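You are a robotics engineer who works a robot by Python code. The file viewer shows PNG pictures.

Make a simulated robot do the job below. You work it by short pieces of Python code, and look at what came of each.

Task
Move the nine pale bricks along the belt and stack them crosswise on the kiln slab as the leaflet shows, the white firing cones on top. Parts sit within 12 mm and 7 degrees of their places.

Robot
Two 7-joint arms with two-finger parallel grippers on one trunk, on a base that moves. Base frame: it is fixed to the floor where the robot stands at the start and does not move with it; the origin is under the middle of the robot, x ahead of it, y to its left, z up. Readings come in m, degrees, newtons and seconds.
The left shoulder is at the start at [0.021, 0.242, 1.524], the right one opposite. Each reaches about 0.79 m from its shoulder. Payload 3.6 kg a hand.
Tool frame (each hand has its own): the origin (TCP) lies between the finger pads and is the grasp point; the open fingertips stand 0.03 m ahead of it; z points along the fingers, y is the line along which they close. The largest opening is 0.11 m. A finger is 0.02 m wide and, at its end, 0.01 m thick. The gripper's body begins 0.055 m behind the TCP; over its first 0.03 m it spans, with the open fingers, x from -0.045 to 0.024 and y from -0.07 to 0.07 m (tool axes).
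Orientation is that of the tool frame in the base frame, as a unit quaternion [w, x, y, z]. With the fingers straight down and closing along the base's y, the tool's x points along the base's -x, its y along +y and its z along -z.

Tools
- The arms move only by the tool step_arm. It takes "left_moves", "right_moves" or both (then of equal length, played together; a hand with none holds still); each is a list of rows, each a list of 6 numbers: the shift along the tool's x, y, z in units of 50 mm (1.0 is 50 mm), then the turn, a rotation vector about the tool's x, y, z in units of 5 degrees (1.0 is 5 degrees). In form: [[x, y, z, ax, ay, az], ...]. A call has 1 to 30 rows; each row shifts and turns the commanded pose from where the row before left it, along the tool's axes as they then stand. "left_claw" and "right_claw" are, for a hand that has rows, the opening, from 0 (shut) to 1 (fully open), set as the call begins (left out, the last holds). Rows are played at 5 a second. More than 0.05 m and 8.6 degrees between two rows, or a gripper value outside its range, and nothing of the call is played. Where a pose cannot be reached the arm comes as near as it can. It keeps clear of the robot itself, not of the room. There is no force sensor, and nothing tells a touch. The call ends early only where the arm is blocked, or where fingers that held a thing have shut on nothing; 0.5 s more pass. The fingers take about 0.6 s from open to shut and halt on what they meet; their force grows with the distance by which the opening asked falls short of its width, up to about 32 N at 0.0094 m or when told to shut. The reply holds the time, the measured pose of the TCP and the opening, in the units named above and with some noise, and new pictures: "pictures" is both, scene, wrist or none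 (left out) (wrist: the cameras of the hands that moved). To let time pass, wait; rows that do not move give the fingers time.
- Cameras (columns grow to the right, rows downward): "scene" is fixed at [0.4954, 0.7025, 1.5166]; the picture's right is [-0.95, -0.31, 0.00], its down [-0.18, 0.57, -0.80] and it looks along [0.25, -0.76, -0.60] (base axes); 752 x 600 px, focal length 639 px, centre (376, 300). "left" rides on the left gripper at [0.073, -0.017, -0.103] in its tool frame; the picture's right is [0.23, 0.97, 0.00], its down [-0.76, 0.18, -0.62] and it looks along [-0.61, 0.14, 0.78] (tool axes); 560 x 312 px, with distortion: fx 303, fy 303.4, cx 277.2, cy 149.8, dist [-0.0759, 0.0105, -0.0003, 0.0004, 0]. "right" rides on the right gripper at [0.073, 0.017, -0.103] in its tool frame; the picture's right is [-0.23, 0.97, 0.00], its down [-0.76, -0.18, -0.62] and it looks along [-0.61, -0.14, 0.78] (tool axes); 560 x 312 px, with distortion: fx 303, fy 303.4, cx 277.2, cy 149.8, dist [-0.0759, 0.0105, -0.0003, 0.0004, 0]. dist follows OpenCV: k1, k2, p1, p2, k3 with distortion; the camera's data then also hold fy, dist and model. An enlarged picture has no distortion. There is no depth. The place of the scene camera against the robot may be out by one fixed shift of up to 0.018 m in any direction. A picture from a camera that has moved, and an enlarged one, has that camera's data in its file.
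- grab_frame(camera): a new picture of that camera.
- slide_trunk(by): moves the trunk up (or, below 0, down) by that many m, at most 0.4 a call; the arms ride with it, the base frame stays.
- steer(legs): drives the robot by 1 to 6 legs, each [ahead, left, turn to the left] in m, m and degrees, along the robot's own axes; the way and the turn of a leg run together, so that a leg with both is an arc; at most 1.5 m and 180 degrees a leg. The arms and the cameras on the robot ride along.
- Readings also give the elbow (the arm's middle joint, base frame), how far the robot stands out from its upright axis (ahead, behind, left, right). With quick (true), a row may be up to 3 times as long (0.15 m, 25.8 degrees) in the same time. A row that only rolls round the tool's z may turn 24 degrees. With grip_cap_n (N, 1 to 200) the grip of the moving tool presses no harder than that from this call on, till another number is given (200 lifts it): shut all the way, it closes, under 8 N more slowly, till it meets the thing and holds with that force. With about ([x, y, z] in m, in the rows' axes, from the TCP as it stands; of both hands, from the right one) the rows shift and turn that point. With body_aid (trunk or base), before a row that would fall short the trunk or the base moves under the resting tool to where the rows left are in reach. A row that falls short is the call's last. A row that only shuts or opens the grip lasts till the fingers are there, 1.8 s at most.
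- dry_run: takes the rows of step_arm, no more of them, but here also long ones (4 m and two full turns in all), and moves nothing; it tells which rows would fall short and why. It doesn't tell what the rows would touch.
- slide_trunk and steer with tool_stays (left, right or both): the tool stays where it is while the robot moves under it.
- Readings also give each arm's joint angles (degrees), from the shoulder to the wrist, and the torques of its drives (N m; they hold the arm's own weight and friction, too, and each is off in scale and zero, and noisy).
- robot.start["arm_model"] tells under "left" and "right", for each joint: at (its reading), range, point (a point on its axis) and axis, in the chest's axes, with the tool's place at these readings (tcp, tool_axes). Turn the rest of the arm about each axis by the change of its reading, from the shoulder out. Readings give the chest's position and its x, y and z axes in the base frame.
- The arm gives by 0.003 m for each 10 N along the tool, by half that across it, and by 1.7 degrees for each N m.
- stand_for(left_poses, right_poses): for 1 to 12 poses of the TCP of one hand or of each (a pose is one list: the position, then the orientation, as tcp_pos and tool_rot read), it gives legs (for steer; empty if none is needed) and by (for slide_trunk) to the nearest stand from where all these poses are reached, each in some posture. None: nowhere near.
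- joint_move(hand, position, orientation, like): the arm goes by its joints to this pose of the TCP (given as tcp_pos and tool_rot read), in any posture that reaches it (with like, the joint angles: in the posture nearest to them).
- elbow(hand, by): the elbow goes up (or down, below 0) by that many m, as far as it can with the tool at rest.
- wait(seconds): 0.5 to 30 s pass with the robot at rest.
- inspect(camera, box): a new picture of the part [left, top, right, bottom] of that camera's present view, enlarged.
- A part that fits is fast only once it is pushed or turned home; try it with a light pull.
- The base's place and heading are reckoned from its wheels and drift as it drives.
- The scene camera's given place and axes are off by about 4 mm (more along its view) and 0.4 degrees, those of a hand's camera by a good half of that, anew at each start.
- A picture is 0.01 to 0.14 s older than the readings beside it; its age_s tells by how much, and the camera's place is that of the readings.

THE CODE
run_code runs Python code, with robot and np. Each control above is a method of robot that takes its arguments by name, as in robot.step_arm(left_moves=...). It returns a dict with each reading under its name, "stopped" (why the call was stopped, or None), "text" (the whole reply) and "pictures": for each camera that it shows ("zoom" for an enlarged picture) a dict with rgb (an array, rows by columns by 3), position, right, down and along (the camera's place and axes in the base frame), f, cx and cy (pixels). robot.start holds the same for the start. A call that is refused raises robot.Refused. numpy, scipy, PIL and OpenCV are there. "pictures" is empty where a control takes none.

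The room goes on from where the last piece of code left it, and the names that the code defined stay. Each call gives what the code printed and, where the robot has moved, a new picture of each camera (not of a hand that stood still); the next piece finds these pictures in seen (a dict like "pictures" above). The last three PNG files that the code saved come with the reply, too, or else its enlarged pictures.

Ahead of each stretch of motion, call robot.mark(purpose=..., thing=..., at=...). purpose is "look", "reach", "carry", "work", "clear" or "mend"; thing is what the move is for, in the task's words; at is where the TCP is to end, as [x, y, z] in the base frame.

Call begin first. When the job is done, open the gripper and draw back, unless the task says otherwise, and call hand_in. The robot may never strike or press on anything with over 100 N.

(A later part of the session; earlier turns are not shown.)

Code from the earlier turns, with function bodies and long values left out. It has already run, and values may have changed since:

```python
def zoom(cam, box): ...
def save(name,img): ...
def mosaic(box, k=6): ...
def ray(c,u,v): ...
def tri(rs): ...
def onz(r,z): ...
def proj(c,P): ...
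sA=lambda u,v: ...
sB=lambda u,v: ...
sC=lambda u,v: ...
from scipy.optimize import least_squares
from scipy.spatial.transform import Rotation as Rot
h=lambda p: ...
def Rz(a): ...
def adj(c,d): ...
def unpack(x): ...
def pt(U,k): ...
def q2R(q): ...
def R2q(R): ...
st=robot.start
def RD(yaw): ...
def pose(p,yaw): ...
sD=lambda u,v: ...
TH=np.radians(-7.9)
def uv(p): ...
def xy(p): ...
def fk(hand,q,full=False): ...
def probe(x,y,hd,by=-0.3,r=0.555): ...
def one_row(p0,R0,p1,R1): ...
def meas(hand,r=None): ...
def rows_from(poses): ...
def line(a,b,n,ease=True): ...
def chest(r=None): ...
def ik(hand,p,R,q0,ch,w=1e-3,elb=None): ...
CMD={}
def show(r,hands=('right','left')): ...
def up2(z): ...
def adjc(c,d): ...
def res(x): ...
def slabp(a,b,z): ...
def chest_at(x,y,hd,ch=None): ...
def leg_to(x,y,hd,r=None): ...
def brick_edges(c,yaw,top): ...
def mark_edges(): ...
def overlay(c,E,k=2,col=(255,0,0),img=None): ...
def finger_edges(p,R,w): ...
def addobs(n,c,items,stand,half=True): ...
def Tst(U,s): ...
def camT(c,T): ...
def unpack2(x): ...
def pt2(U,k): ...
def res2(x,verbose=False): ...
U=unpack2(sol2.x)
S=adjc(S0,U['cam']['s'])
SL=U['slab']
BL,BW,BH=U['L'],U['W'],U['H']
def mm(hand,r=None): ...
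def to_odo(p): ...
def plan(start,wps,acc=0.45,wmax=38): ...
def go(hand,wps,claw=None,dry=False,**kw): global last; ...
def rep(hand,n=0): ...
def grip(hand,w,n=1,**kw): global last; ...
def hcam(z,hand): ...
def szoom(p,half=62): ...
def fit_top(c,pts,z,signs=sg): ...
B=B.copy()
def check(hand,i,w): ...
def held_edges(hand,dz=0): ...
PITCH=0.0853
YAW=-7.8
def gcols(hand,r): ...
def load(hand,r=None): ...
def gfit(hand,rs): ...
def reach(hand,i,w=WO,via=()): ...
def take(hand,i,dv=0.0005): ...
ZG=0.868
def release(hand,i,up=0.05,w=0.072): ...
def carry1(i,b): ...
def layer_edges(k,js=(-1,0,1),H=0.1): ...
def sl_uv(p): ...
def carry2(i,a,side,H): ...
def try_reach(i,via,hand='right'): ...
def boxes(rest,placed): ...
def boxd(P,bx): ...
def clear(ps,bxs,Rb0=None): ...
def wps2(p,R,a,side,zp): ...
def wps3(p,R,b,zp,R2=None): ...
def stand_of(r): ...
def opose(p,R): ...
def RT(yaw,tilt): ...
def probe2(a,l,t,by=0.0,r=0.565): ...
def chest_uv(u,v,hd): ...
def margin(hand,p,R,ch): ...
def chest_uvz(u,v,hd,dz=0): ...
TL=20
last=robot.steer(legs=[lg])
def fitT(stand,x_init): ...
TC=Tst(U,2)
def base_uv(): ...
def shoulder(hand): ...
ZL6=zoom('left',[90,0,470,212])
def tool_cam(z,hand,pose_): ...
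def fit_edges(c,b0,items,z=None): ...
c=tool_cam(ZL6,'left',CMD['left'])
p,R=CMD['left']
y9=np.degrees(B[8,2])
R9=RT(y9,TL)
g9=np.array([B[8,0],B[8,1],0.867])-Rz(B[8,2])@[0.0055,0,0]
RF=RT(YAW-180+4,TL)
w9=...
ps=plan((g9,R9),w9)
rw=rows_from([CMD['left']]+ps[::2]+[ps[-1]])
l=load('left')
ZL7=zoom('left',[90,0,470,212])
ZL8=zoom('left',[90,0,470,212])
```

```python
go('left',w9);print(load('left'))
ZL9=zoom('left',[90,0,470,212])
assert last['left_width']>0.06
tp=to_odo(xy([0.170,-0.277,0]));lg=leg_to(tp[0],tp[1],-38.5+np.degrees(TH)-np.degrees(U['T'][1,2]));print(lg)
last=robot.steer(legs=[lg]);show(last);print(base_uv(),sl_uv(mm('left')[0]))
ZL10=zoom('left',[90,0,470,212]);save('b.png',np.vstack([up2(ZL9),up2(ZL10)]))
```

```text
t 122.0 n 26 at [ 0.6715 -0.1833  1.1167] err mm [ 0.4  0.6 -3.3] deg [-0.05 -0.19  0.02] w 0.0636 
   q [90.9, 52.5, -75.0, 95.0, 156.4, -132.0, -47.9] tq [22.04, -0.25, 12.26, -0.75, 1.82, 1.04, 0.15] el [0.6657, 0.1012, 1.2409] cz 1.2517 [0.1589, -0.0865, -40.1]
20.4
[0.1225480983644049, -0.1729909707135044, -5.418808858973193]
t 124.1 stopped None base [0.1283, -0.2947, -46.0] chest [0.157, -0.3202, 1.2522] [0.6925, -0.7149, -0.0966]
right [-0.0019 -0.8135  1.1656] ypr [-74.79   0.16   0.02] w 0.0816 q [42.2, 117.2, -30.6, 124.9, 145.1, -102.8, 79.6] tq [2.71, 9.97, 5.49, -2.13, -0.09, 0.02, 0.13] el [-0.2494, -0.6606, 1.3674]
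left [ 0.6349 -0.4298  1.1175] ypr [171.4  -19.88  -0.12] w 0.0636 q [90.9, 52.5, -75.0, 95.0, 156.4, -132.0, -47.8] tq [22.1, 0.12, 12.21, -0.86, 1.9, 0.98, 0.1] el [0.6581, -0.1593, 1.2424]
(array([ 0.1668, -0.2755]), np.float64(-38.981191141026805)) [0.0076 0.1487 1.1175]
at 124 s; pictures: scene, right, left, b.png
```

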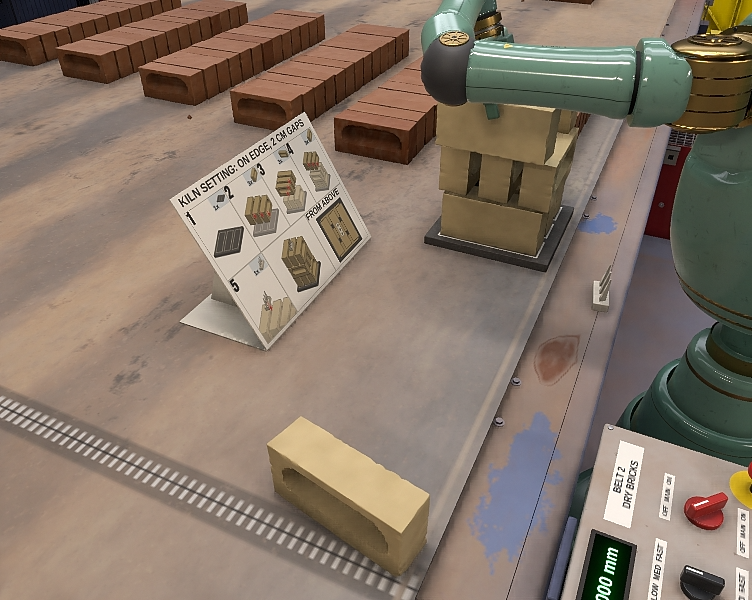

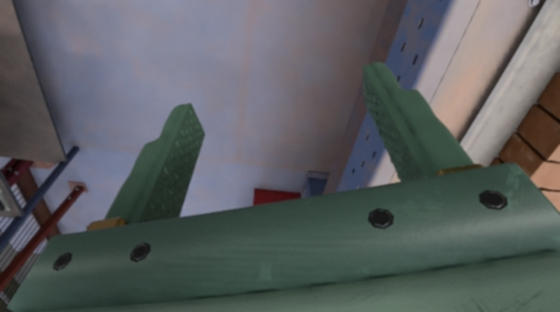

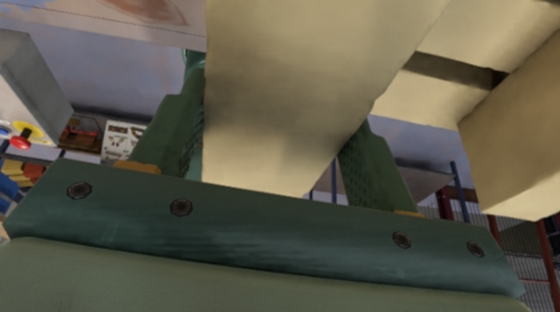

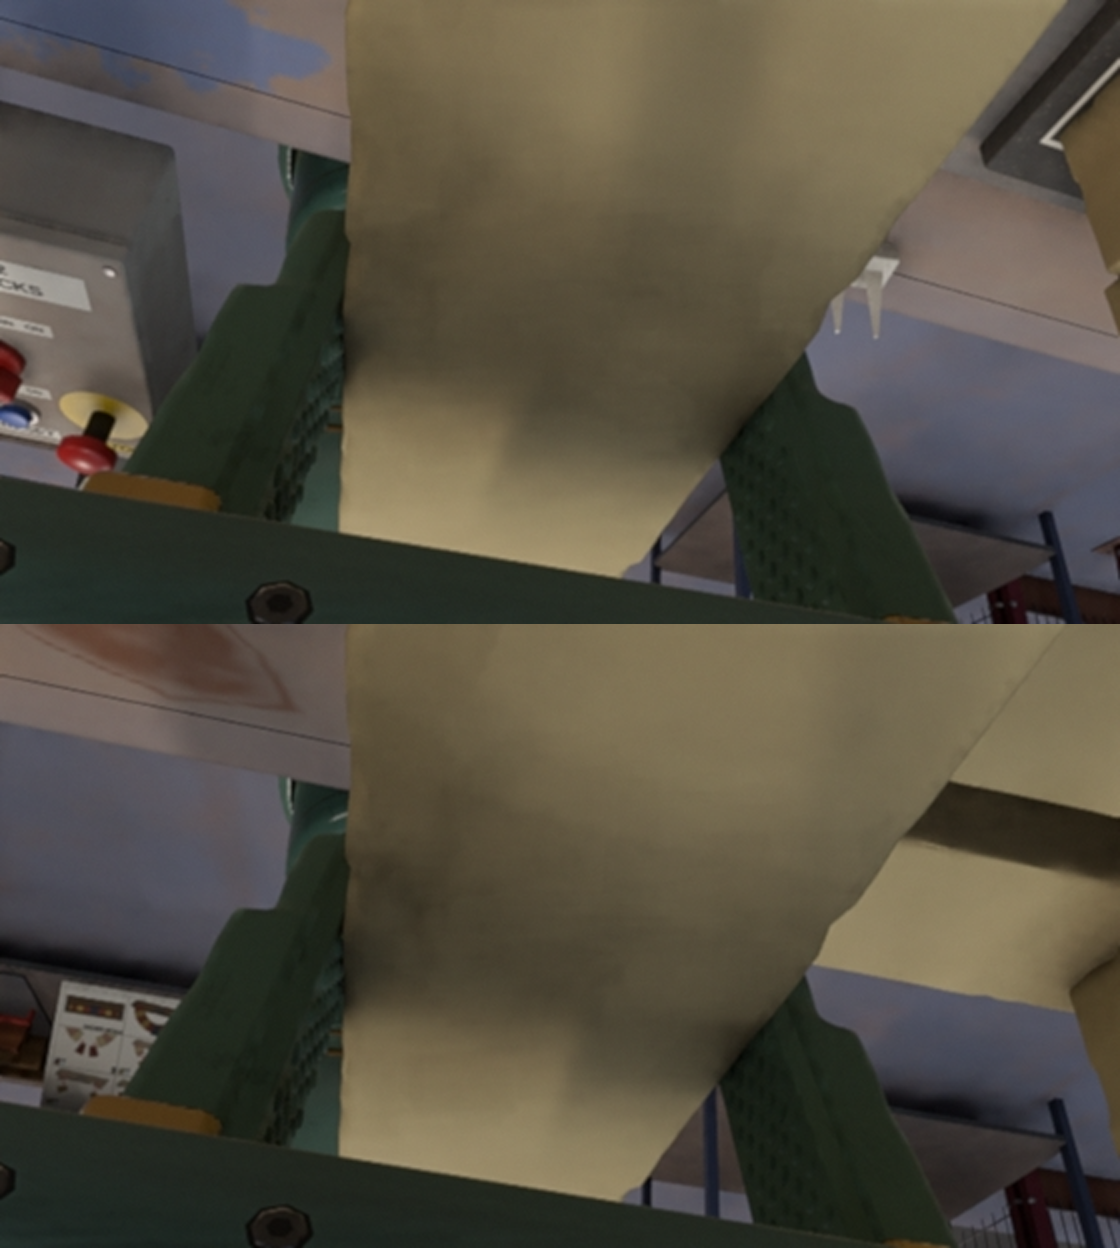

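```python
def box_edges(c,yaw,top,H=0.1):
    a=brick_edges(c,yaw,top);b=brick_edges(c,yaw,top-BH);return a+b+[(x[0],y[0]) for x,y in zip(a,b)]
F3=slabp(0.002,-PITCH-0.0025,0)
EST=box_edges(F3,SL[3],1.0848)+sum([brick_edges(slabp(j*PITCH+0.002,-0.001,0),SL[3]+np.pi/2,0.9848) for j in(-1,0,1)],[])
ZL11=zoom('left',[320,0,560,240]);save('b.png',overlay(tool_cam(ZL11,'left',mm('left')),EST))
def held9():
    p,R=mm('left');yw=np.arctan2(-R[0,1],R[1,1]);c=p+Rz(yw)@[0.0065,0,0];return box_edges(c,yw,p[2]-0.0035)
ZS3=zoom('scene',[425,70,585,198]);save('a.png',overlay(adjc(ZS3,U['cam']['s']),held9()+finger_edges(*mm('left'),0.0636)))
ZR10=zoom('right',[420,0,560,80]);P3=onz(ray(S,*sA(1164,161)),0.7539);save('c.png',overlay(tool_cam(ZR10,'right',mm('right')),[(P3-[.005,0,0],P3+[.005,0,0]),(P3-[0,.005,0],P3+[0,.005,0])]))
```

```text
at 124 s; pictures: b.png, a.png, c.png
```

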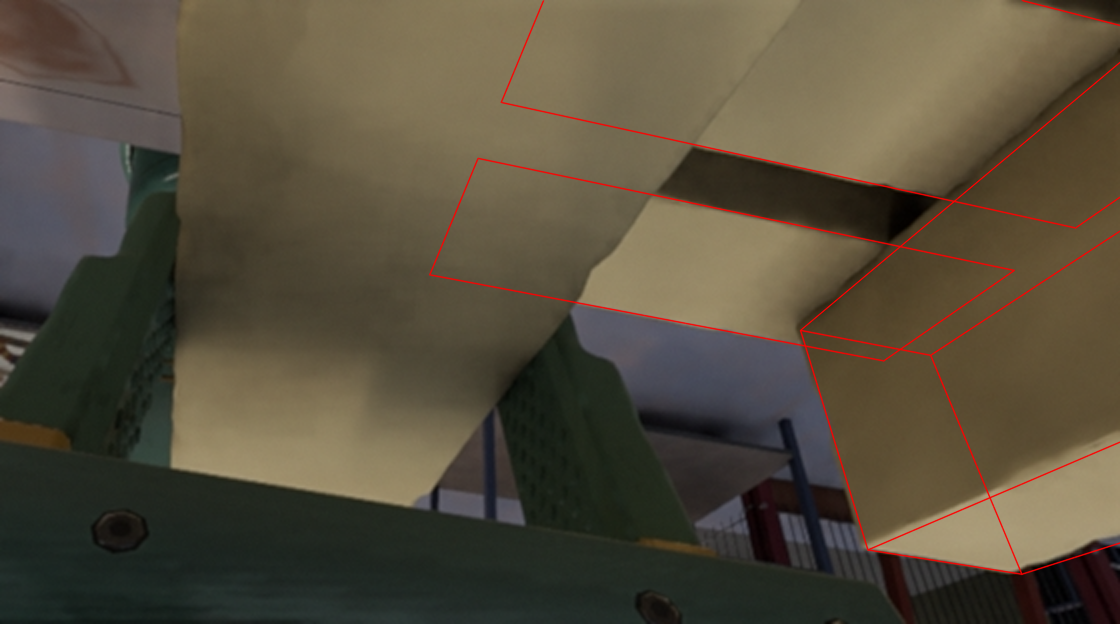

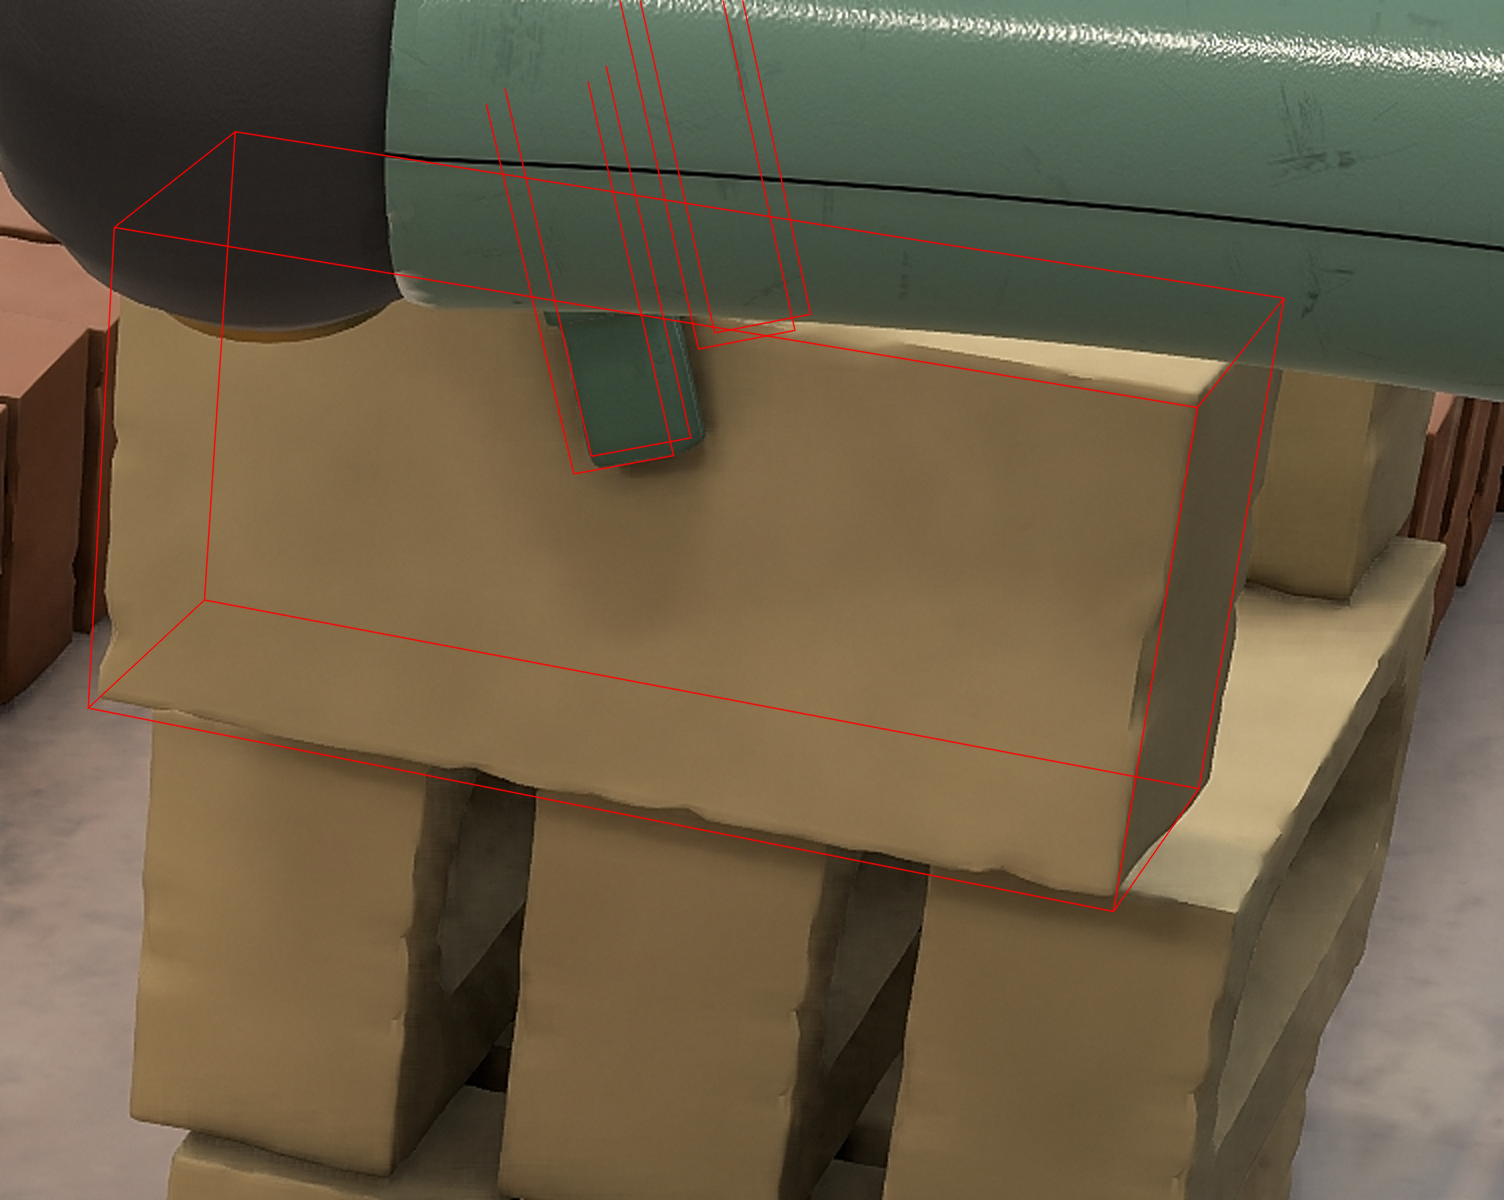

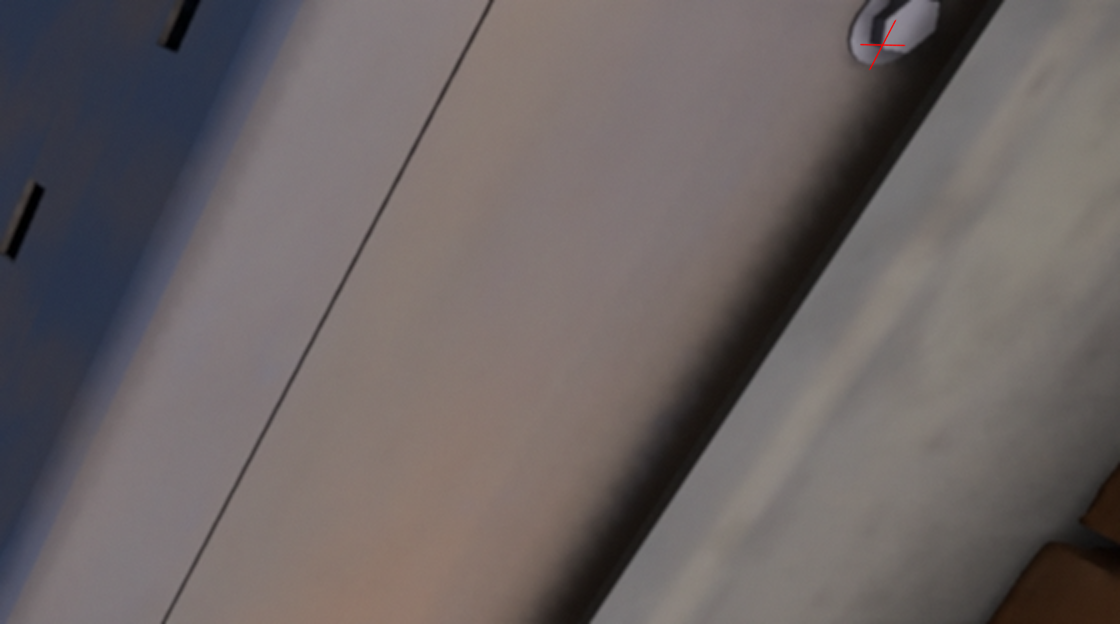

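```python
x,y,hd=last['robot x, y, heading'];bm=TC[0]@[x,y,0]+TC[1];Rr_=Rz(-0.003)
TC=(Rr_@TC[0],Rr_@(TC[1]-bm)+bm+xy([-0.001,-0.0005,0]))
CMD['left']=mm('left');CMD['right']=mm('right')
RF=RT(YAW-180,TL);t9=slabp(0.0065,0.0,0.868+0.0202+0.2)
robot.mark(purpose='carry',thing='eighth pale brick (the farthest)',at=to_odo(t9))
go('left',[(t9+[0,0,0.026],RF,0.14,0.015),(t9+[0,0,0.011],RF,0.05,0)]);print(load('left'),sl_uv(mm('left')[0]))
ZL11=zoom('left',[260,0,560,220]);save('b.png',overlay(tool_cam(ZL11,'left',mm('left')),EST))
ZS3=zoom('scene',[435,55,595,183]);im=overlay(adjc(ZS3,U['cam']['s']),held9()+finger_edges(*mm('left'),0.0636));save('a.png',im)
```

```text
t 126.9 n 9 at [ 0.6108 -0.5884  1.1009] err mm [ 0.4 -2.6  1.7] deg [ 0.01 -0.51 -0.25] w 0.0636 
   q [91.1, 25.1, -75.1, 65.3, 147.5, -130.1, -51.1] tq [27.78, 0.14, 11.81, 0.93, 1.8, 0.89, 0.08] el [0.6227, -0.3064, 1.2372] cz 1.2511 [0.1284, -0.2944, -46.0]
20.9 [ 0.0072 -0.0025  1.1009]
at 127 s; pictures: scene, left, b.png, a.png
```

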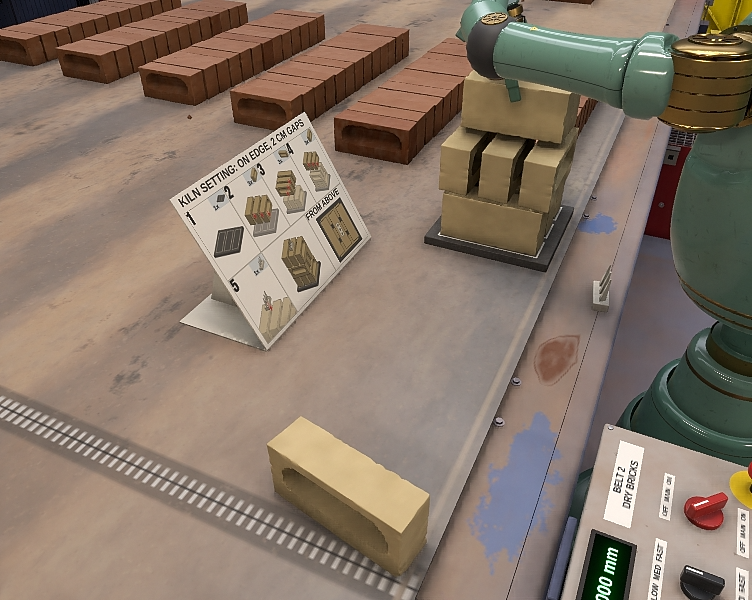

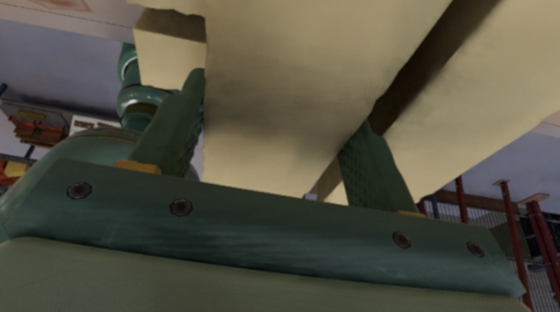

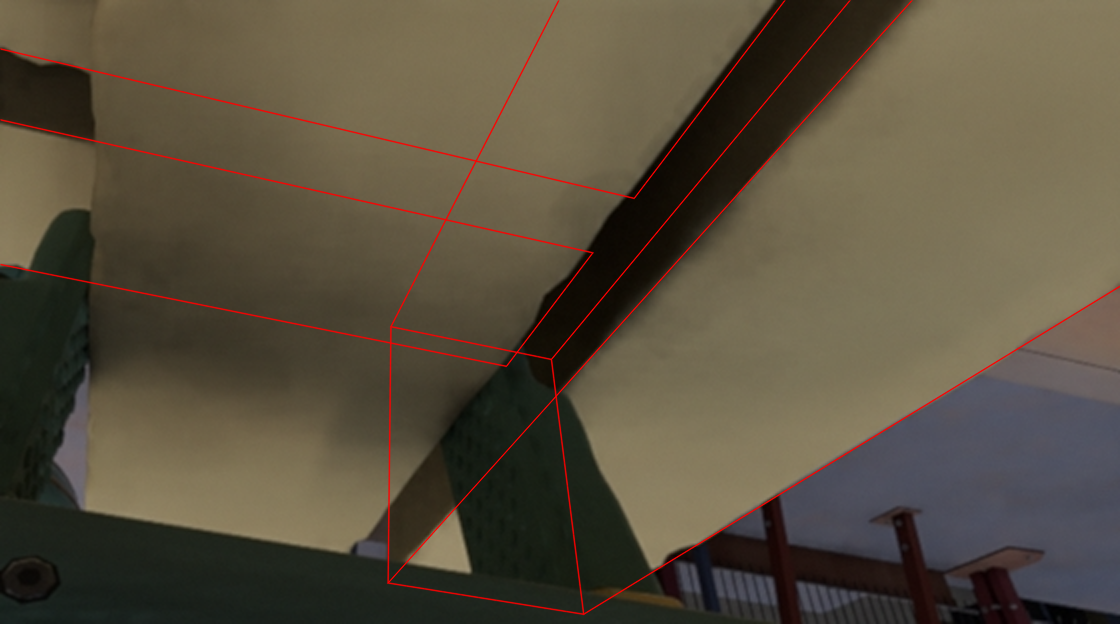

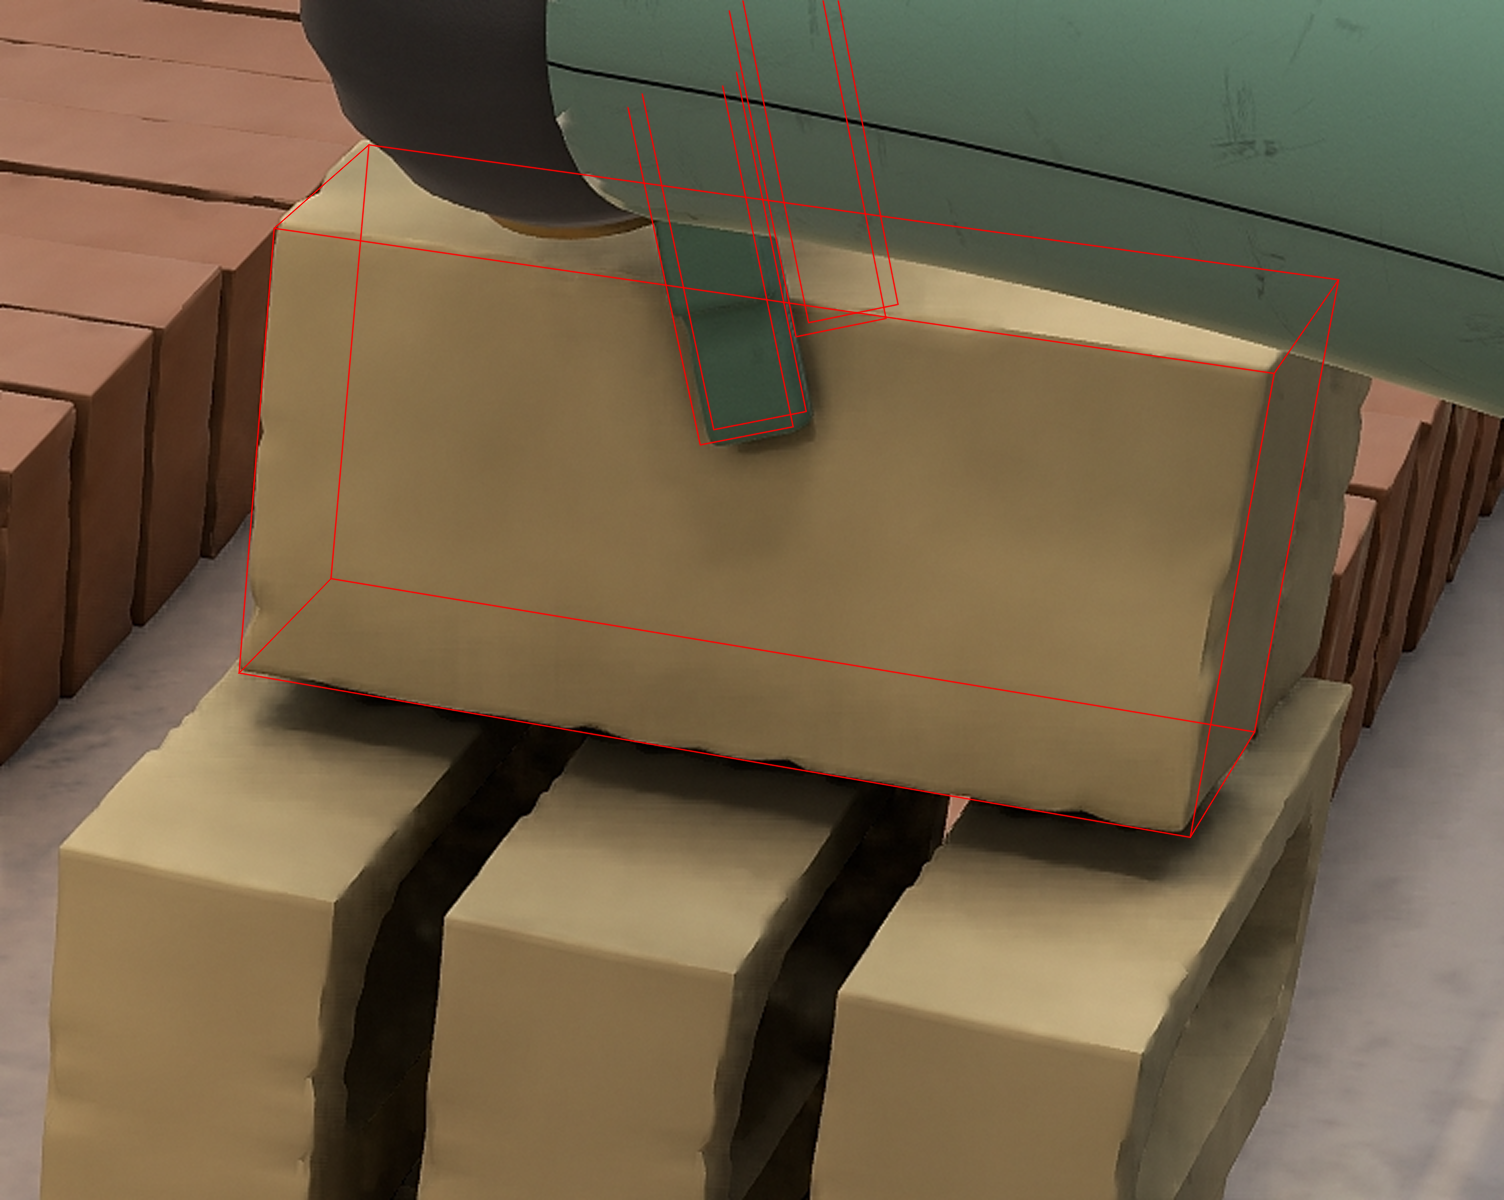

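```python
CMD['left']=(CMD['left'][0]+[0.0003,-0.002,0.0015],CMD['left'][1])
go('left',[(t9+[0,0,-0.0028],Rz(np.radians(0.2))@Rot.from_euler('y',0.25,degrees=True).as_matrix()@RF,0.025,0)]);print(load('left'),sl_uv(mm('left')[0]))
CMD['left']=(CMD['left'][0],RF)
ZS3=zoom('scene',[435,55,595,183]);save('a.png',overlay(adjc(ZS3,U['cam']['s']),box_edges(slabp(0,0,0),SL[3],1.0848)))
```

```text
t 128.0 n 4 at [ 0.609  -0.5873  1.0877] err mm [-1.5 -1.4  2.3] deg [-0.02 -0.4  -0.09] w 0.0636 
   q [89.3, 25.5, -74.6, 65.8, 145.7, -128.8, -51.9] tq [22.86, -0.44, 9.17, 0.72, 1.41, 0.45, 0.05] el [0.6248, -0.3028, 1.2253] cz 1.2525 [0.1284, -0.2944, -46.0]
11.1 [ 0.0052 -0.0016  1.0877]
at 128 s; pictures: scene, left, a.png
```

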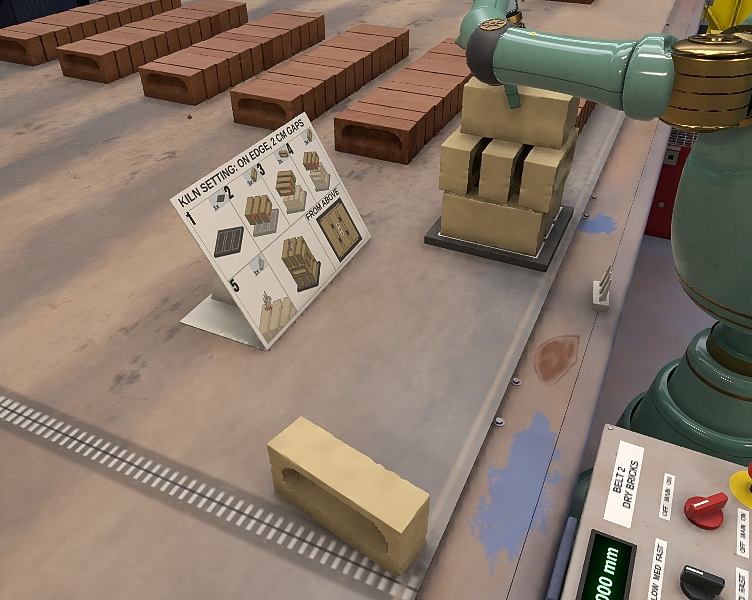

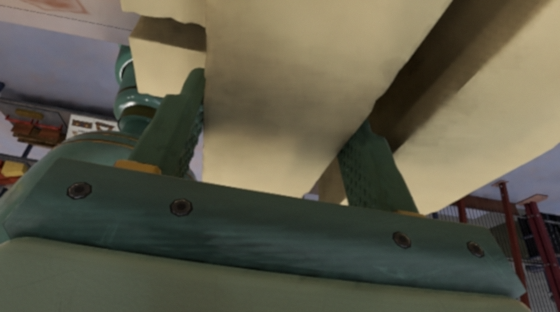

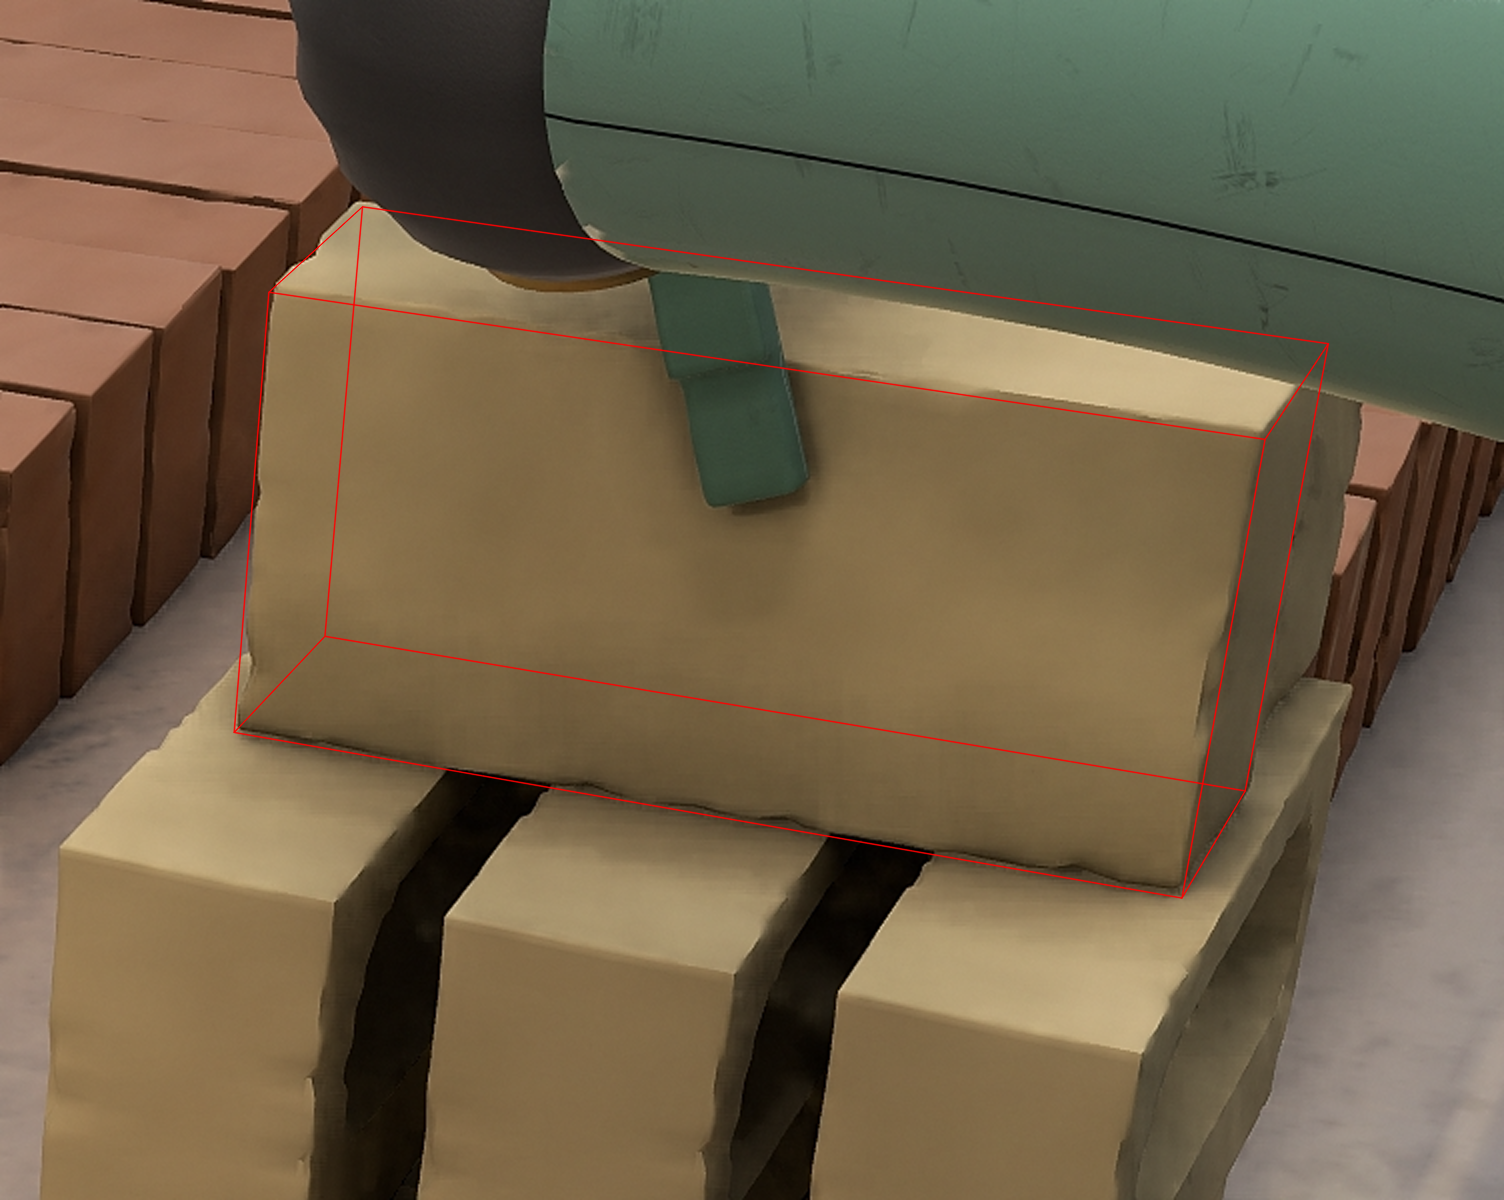

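```python
release('left',7,up=0.055)
y8=np.degrees(B[7,2]);R8=RD(y8);g8=np.array([B[7,0],B[7,1],ZG])
w8=[(xy([0.72,-0.13,1.09]),RT(YAW-100,6),0.22,0.1),(g8+[0,0,0.075],R8,0.22,0.03),(g8+[0,0,0.04],R8,0.1,0)]
ps=plan(CMD['left'],w8);s_=shoulder('left');print(uv(s_),[round(np.linalg.norm(p-0.19*R[:,2]-s_),3) for p,R in ps[::2]],np.linalg.norm(g8+[0,0,.19]-s_))
print(len(ps),robot.dry_run(left_moves=rows_from(ps+[(g8,R8)])[:30])['text'])
```

```text
t 129.5 n 0 at [ 0.6095 -0.5863  1.0827] err mm [-1.  -0.4 -2.7] deg [ 0.09 -0.27  0.09] w 0.0719 
   q [88.8, 25.4, -74.5, 65.6, 145.1, -128.5, -52.4] tq [16.65, -0.85, 6.15, 0.09, 0.31, 0.18, 0.03] el [0.6273, -0.301, 1.2234] cz 1.2509 [0.1284, -0.2944, -46.0]
t 130.6 n 4 at [ 0.6091 -0.5849  1.137 ] err mm [-1.3  1.  -3.4] deg [-0.03 -0.28  0.11] w 0.0719 
   q [95.8, 25.3, -76.9, 64.7, 154.0, -133.5, -47.7] tq [16.89, -0.66, 5.5, -0.58, 0.39, 0.07, 0.02] el [0.6248, -0.3024, 1.2588] cz 1.2509 [0.1284, -0.2944, -46.0]
[ 0.364  -0.123   1.2493] [np.float64(0.542), np.float64(0.52), np.float64(0.47), np.float64(0.428), np.float64(0.394), np.float64(0.371), np.float64(0.354), np.float64(0.355), np.float64(0.366), np.float64(0.394), np.float64(0.435), np.float64(0.486), np.float64(0.524), np.float64(0.544)] 0.558818664727469
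28 every row is in reach
at 131 s; pictures: scene, left
```

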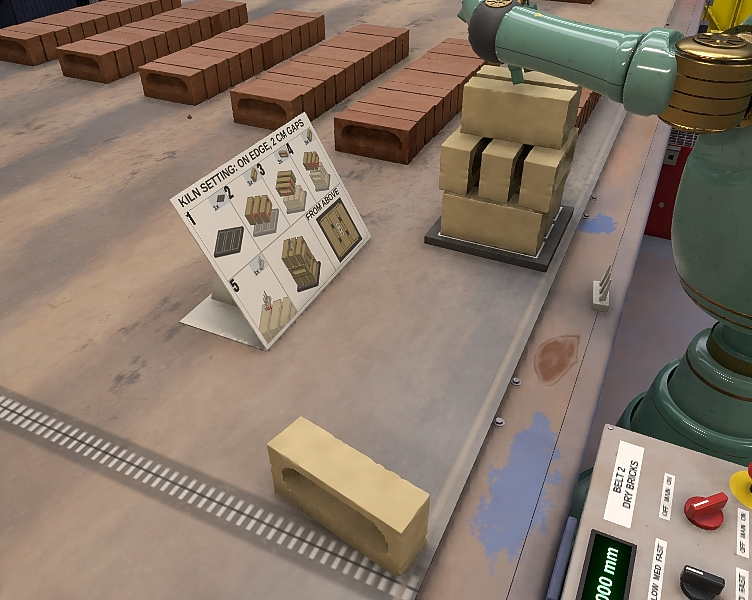

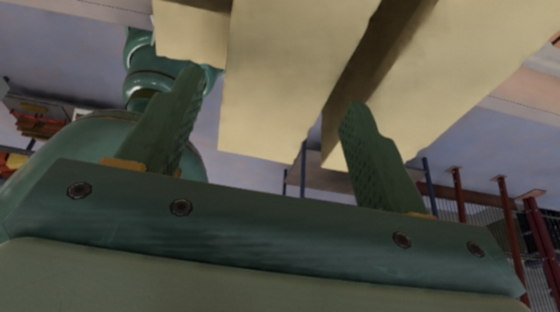

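```python
CMD['left']=(CMD['left'][0]+[-0.001,0,-0.003],Rot.from_euler('y',-0.27,degrees=True).as_matrix()@CMD['left'][1])
w8[0]=(xy([0.72,-0.13,1.115]),RT(YAW-100,6),0.22,0.1)
robot.mark(purpose='reach',thing='ninth pale brick',at=to_odo(g8))
go('left',w8,claw=0.09);print(load('left'))
E8=brick_edges(B[7],B[7,2],U['zt']);FE=finger_edges(*mm('left'),0.09)
save('a.png',overlay(szoom([B[7,0],B[7,1],0.87],95),E8+FE,k=1.5))
ZL12=zoom('left',[90,0,470,212]);save('b.png',overlay(tool_cam(ZL12,'left',mm('left')),E8+FE))
save('c.png',overlay(szoom(slabp(0,0,1.0),95),layer_edges(2,[-1,0])+layer_edges(1),k=1.5))
```

```text
t 136.5 n 27 at [0.6817 0.2296 0.9064] err mm [-2.1  1.5 -1.6] deg [ 0.08  0.45 -0.03] w 0.0896 
   q [112.6, 127.1, -118.8, 60.5, 113.2, -86.0, -11.2] tq [-5.41, -5.66, 5.4, -1.32, 0.15, -0.13, 0.0] el [0.4229, 0.1313, 1.1854] cz 1.2508 [0.1284, -0.2944, -46.0]
0.7
at 136 s; pictures: scene, left, a.png, b.png, c.png
```

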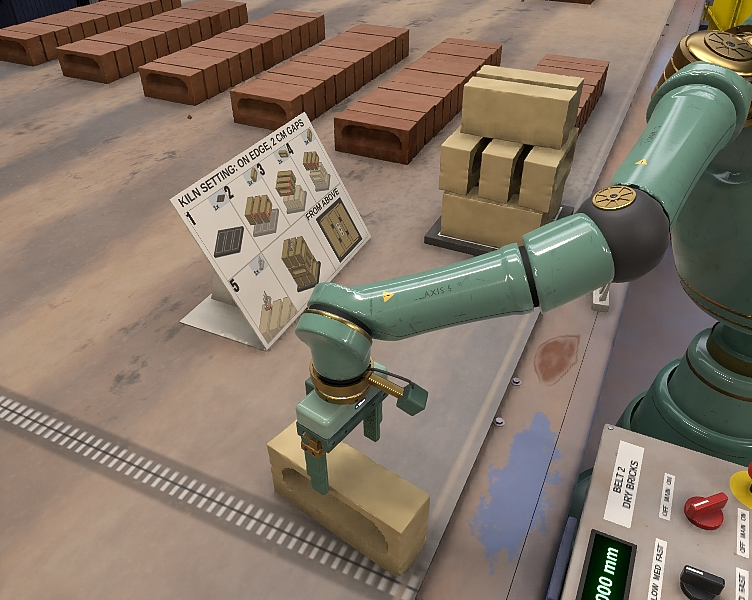

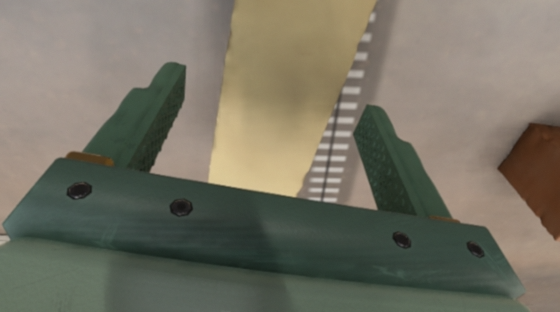

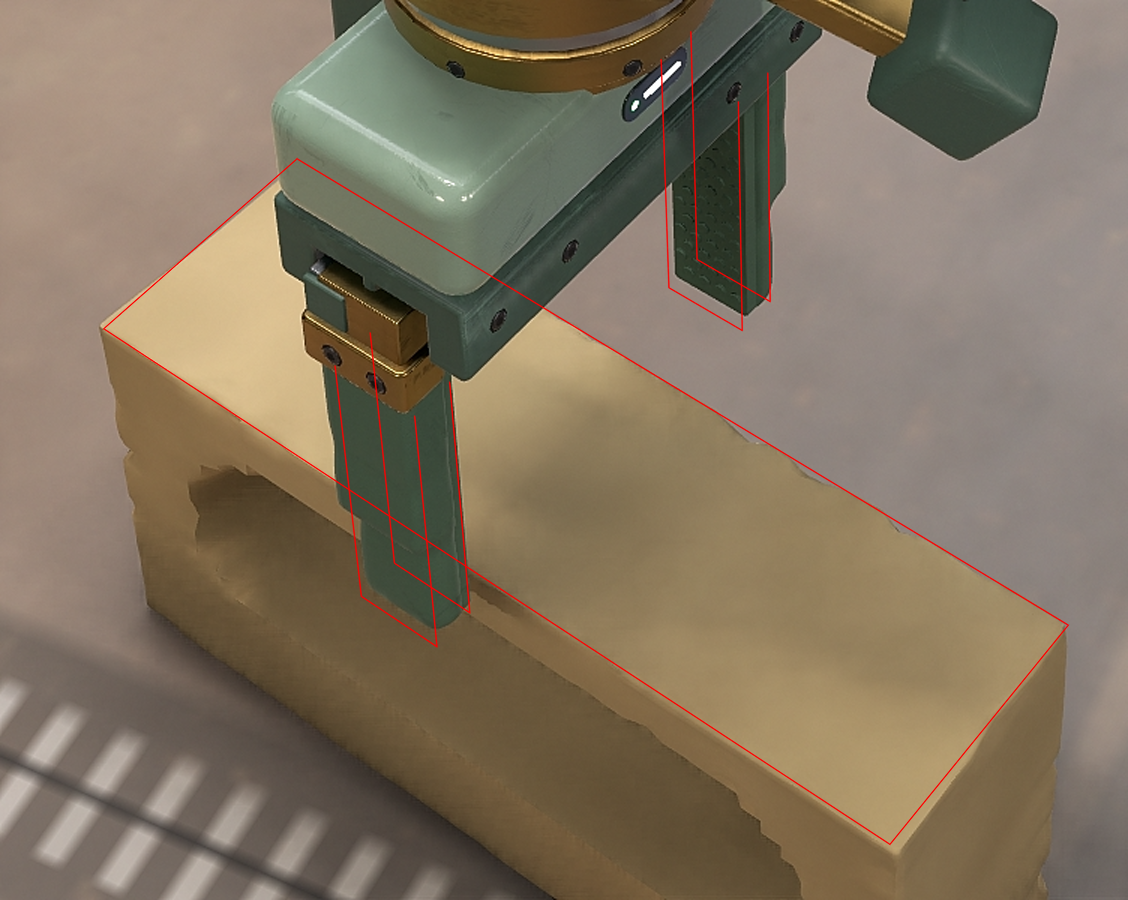

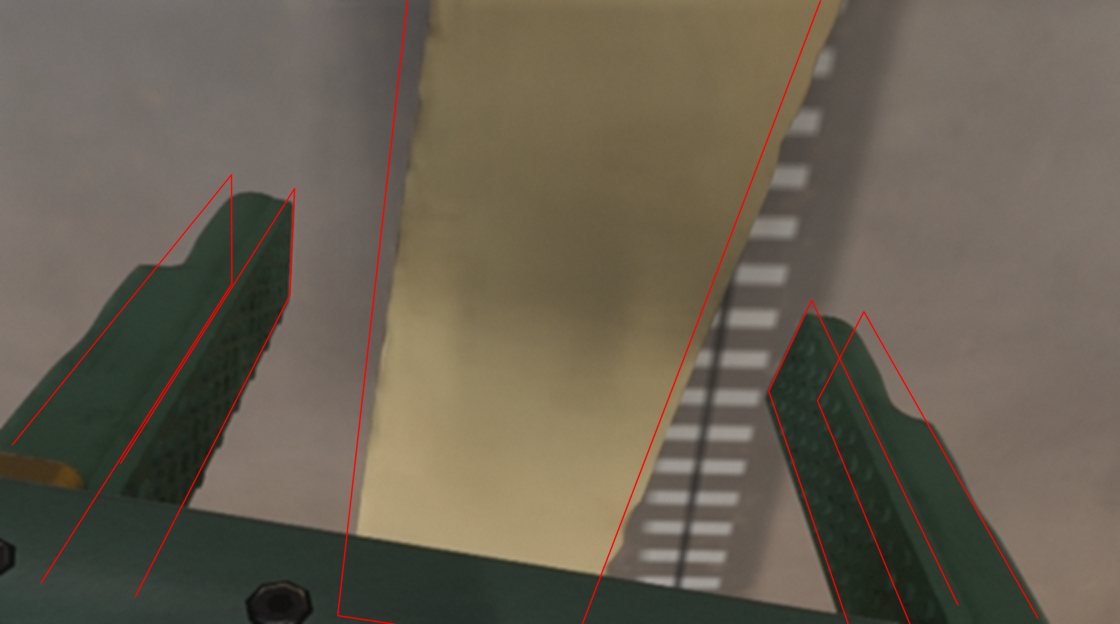

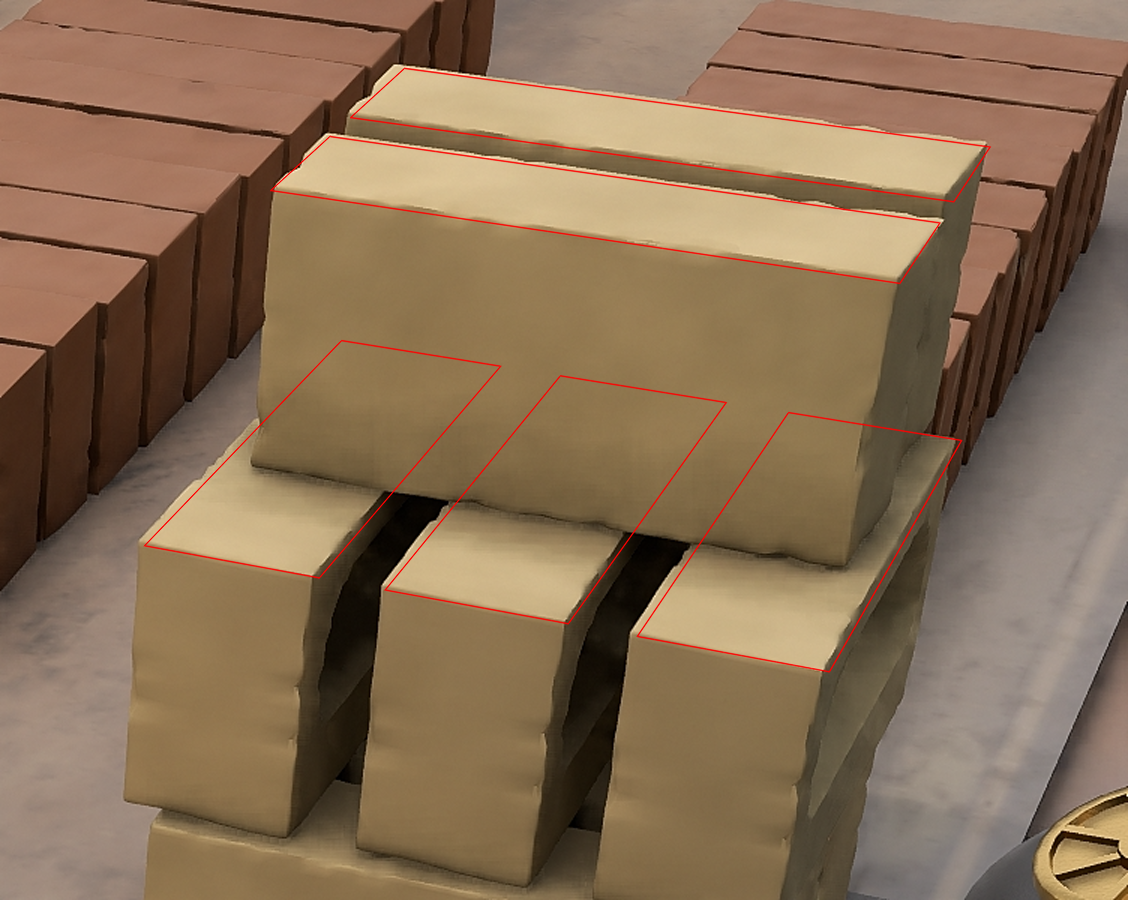

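```python
CMD['left']=(CMD['left'][0]+[0,0,-0.001],Rot.from_euler('y',0.35,degrees=True).as_matrix()@CMD['left'][1])
g8b=g8+Rz(B[7,2])@[0.002,0.0024,0]
R2=RD(YAW-180);t8=slabp(0.0,PITCH-0.0005,ZG+0.2202)
wc=[(g8b+xy([0.005,-0.01,0.05]),R8,0.13,0.03),(xy([0.73,-0.02,1.06]),RD(YAW-105),0.22,0.08),(slabp(0.005,0.21,t8[2]+0.03),R2,0.22,0.03),(t8+[0,0,0.028],R2,0.13,0.015),(t8+[0,0,0.011],R2,0.05,0)]
ps=plan((g8b,R8),wc,wmax=41);print(len(ps));d=clear(ps,boxes([],[(2,0),(1,0),(1,1)]))
t=robot.dry_run(left_moves=rows_from([CMD['left']]+ps[::2]+[ps[-1]]))['text'];print(t)
print(len(plan((g8b,R8),wc)))
```

```text
33
L3+0 [742 739 731 715 695 656 616 578 542 507 476 446 419 394 364 337 306 279 255 234 214 196 180 165 153 141 115  90  65  40  25  20  20]
L2+0 [659 657 652 638 619 580 541 503 467 433 401 371 344 319 291 262 231 204 180 159 140 124 114 101  86  72  50  33  29  29  26  18  11]
L2+1 [658 656 650 637 617 579 540 502 466 433 401 372 345 320 289 262 232 208 189 176 168 159 142 118  92  72  50  33  29  29  26  18  11]
every row is in reach
34
at 136 s; pictures: scene
```

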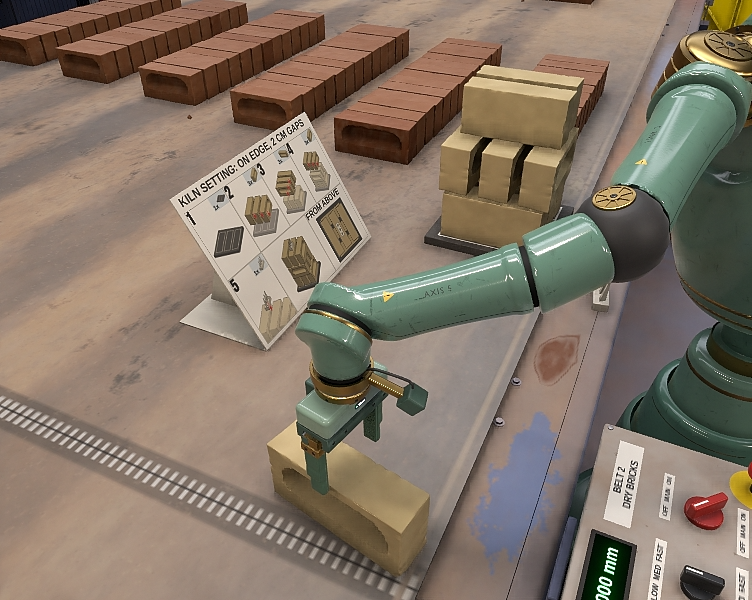

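```python
wc=[(g8b+xy([0.002,-0.004,0.03]),R8,0.2,0.02),(xy([0.73,-0.02,1.07]),RD(YAW-105),0.22,0.08),(slabp(0.003,0.16,t8[2]+0.03),R2,0.22,0.02),(t8+xy([0,0.004,0.02]),R2,0.13,0)]
ps=plan((g8b,R8),wc);print(len(ps));d=clear(ps,boxes([],[(2,0),(1,0),(1,1),(1,-1)]))
t=robot.dry_run(left_moves=rows_from([CMD['left']]+ps[::2]+[ps[-1]]))['text'];print(t)
if len(ps)<=31 and d.min()>0.018 and 'every' in t:
    go('left',[(g8b,R8,0.07,0)]);l=load('left');print(l);assert l>-7
    grip('left',0);assert 0.06<last['left_width']<0.067
    ZL7=zoom('left',[90,0,470,212])
    robot.mark(purpose='carry',thing='ninth pale brick',at=to_odo(t8))
    go('left',wc);print(load('left'),sl_uv(mm('left')[0]))
    ZL8=zoom('left',[90,0,470,212]);save('b.png',np.vstack([up2(ZL7),overlay(tool_cam(ZL8,'left',mm('left')),layer_edges(2,[0]))]))
    ZS3=zoom('scene',[425,65,585,193]);save('a.png',overlay(adjc(ZS3,U['cam']['s']),held_edges('left',0.0035)))
```

```text
30
L3+0 [742 740 727 700 661 623 586 552 519 489 460 433 408 383 354 326 295 266 240 215 191 170 149 130 112 102  80  55  32  24]
L2+0 [659 657 648 622 583 546 511 477 444 414 385 358 333 309 281 251 220 191 165 140 117  98  85  69  51  40  29  25  21  20]
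L2+1 [658 656 646 620 582 545 510 476 444 414 386 360 336 308 279 251 221 195 175 159 149 136 116  90  60  41  29  25  21  20]
L2-1 [669 668 659 633 595 558 522 488 455 423 394 366 340 316 293 269 235 202 171 143 117  95  76  59  45  39  29  25  21  20]
every row is in reach
t 137.7 n 4 at [0.6822 0.2315 0.8687] err mm [-4.3  1.8  0.7] deg [-0.   -0.   -0.03] w 0.0896 
   q [120.1, 126.1, -126.6, 54.4, 110.7, -81.3, -15.8] tq [-5.28, -7.09, 4.98, -0.65, 0.03, 0.03, 0.09] el [0.4366, 0.1202, 1.1674] cz 1.2508 [0.1284, -0.2944, -46.0]
-0.2
t 138.7 n 0 at [0.6822 0.232  0.8685] err mm [-4.3  2.3  0.5] deg [ 0.02  0.11 -0.03] w 0.0638 
   q [120.2, 126.0, -126.7, 54.2, 110.8, -81.4, -15.9] tq [-4.37, -7.77, 5.39, -1.25, 0.29, -0.21, -0.1] el [0.4366, 0.1202, 1.1674] cz 1.2518 [0.1284, -0.2944, -46.0]
t 145.8 n 29 at [ 0.6114 -0.497   1.1109] err mm [-4.7 -0.   2.7] deg [0.01 0.11 0.09] w 0.0638 
   q [99.0, 44.9, -85.5, 101.8, 134.1, -118.7, -43.4] tq [22.62, -1.1, 13.38, -1.87, 0.03, -0.05, 0.01] el [0.6566, -0.2004, 1.2667] cz 1.2515 [0.1284, -0.2944, -46.0]
20.4 [-0.0047  0.0881  1.1109]
at 146 s; pictures: scene, left, b.png, a.png
```

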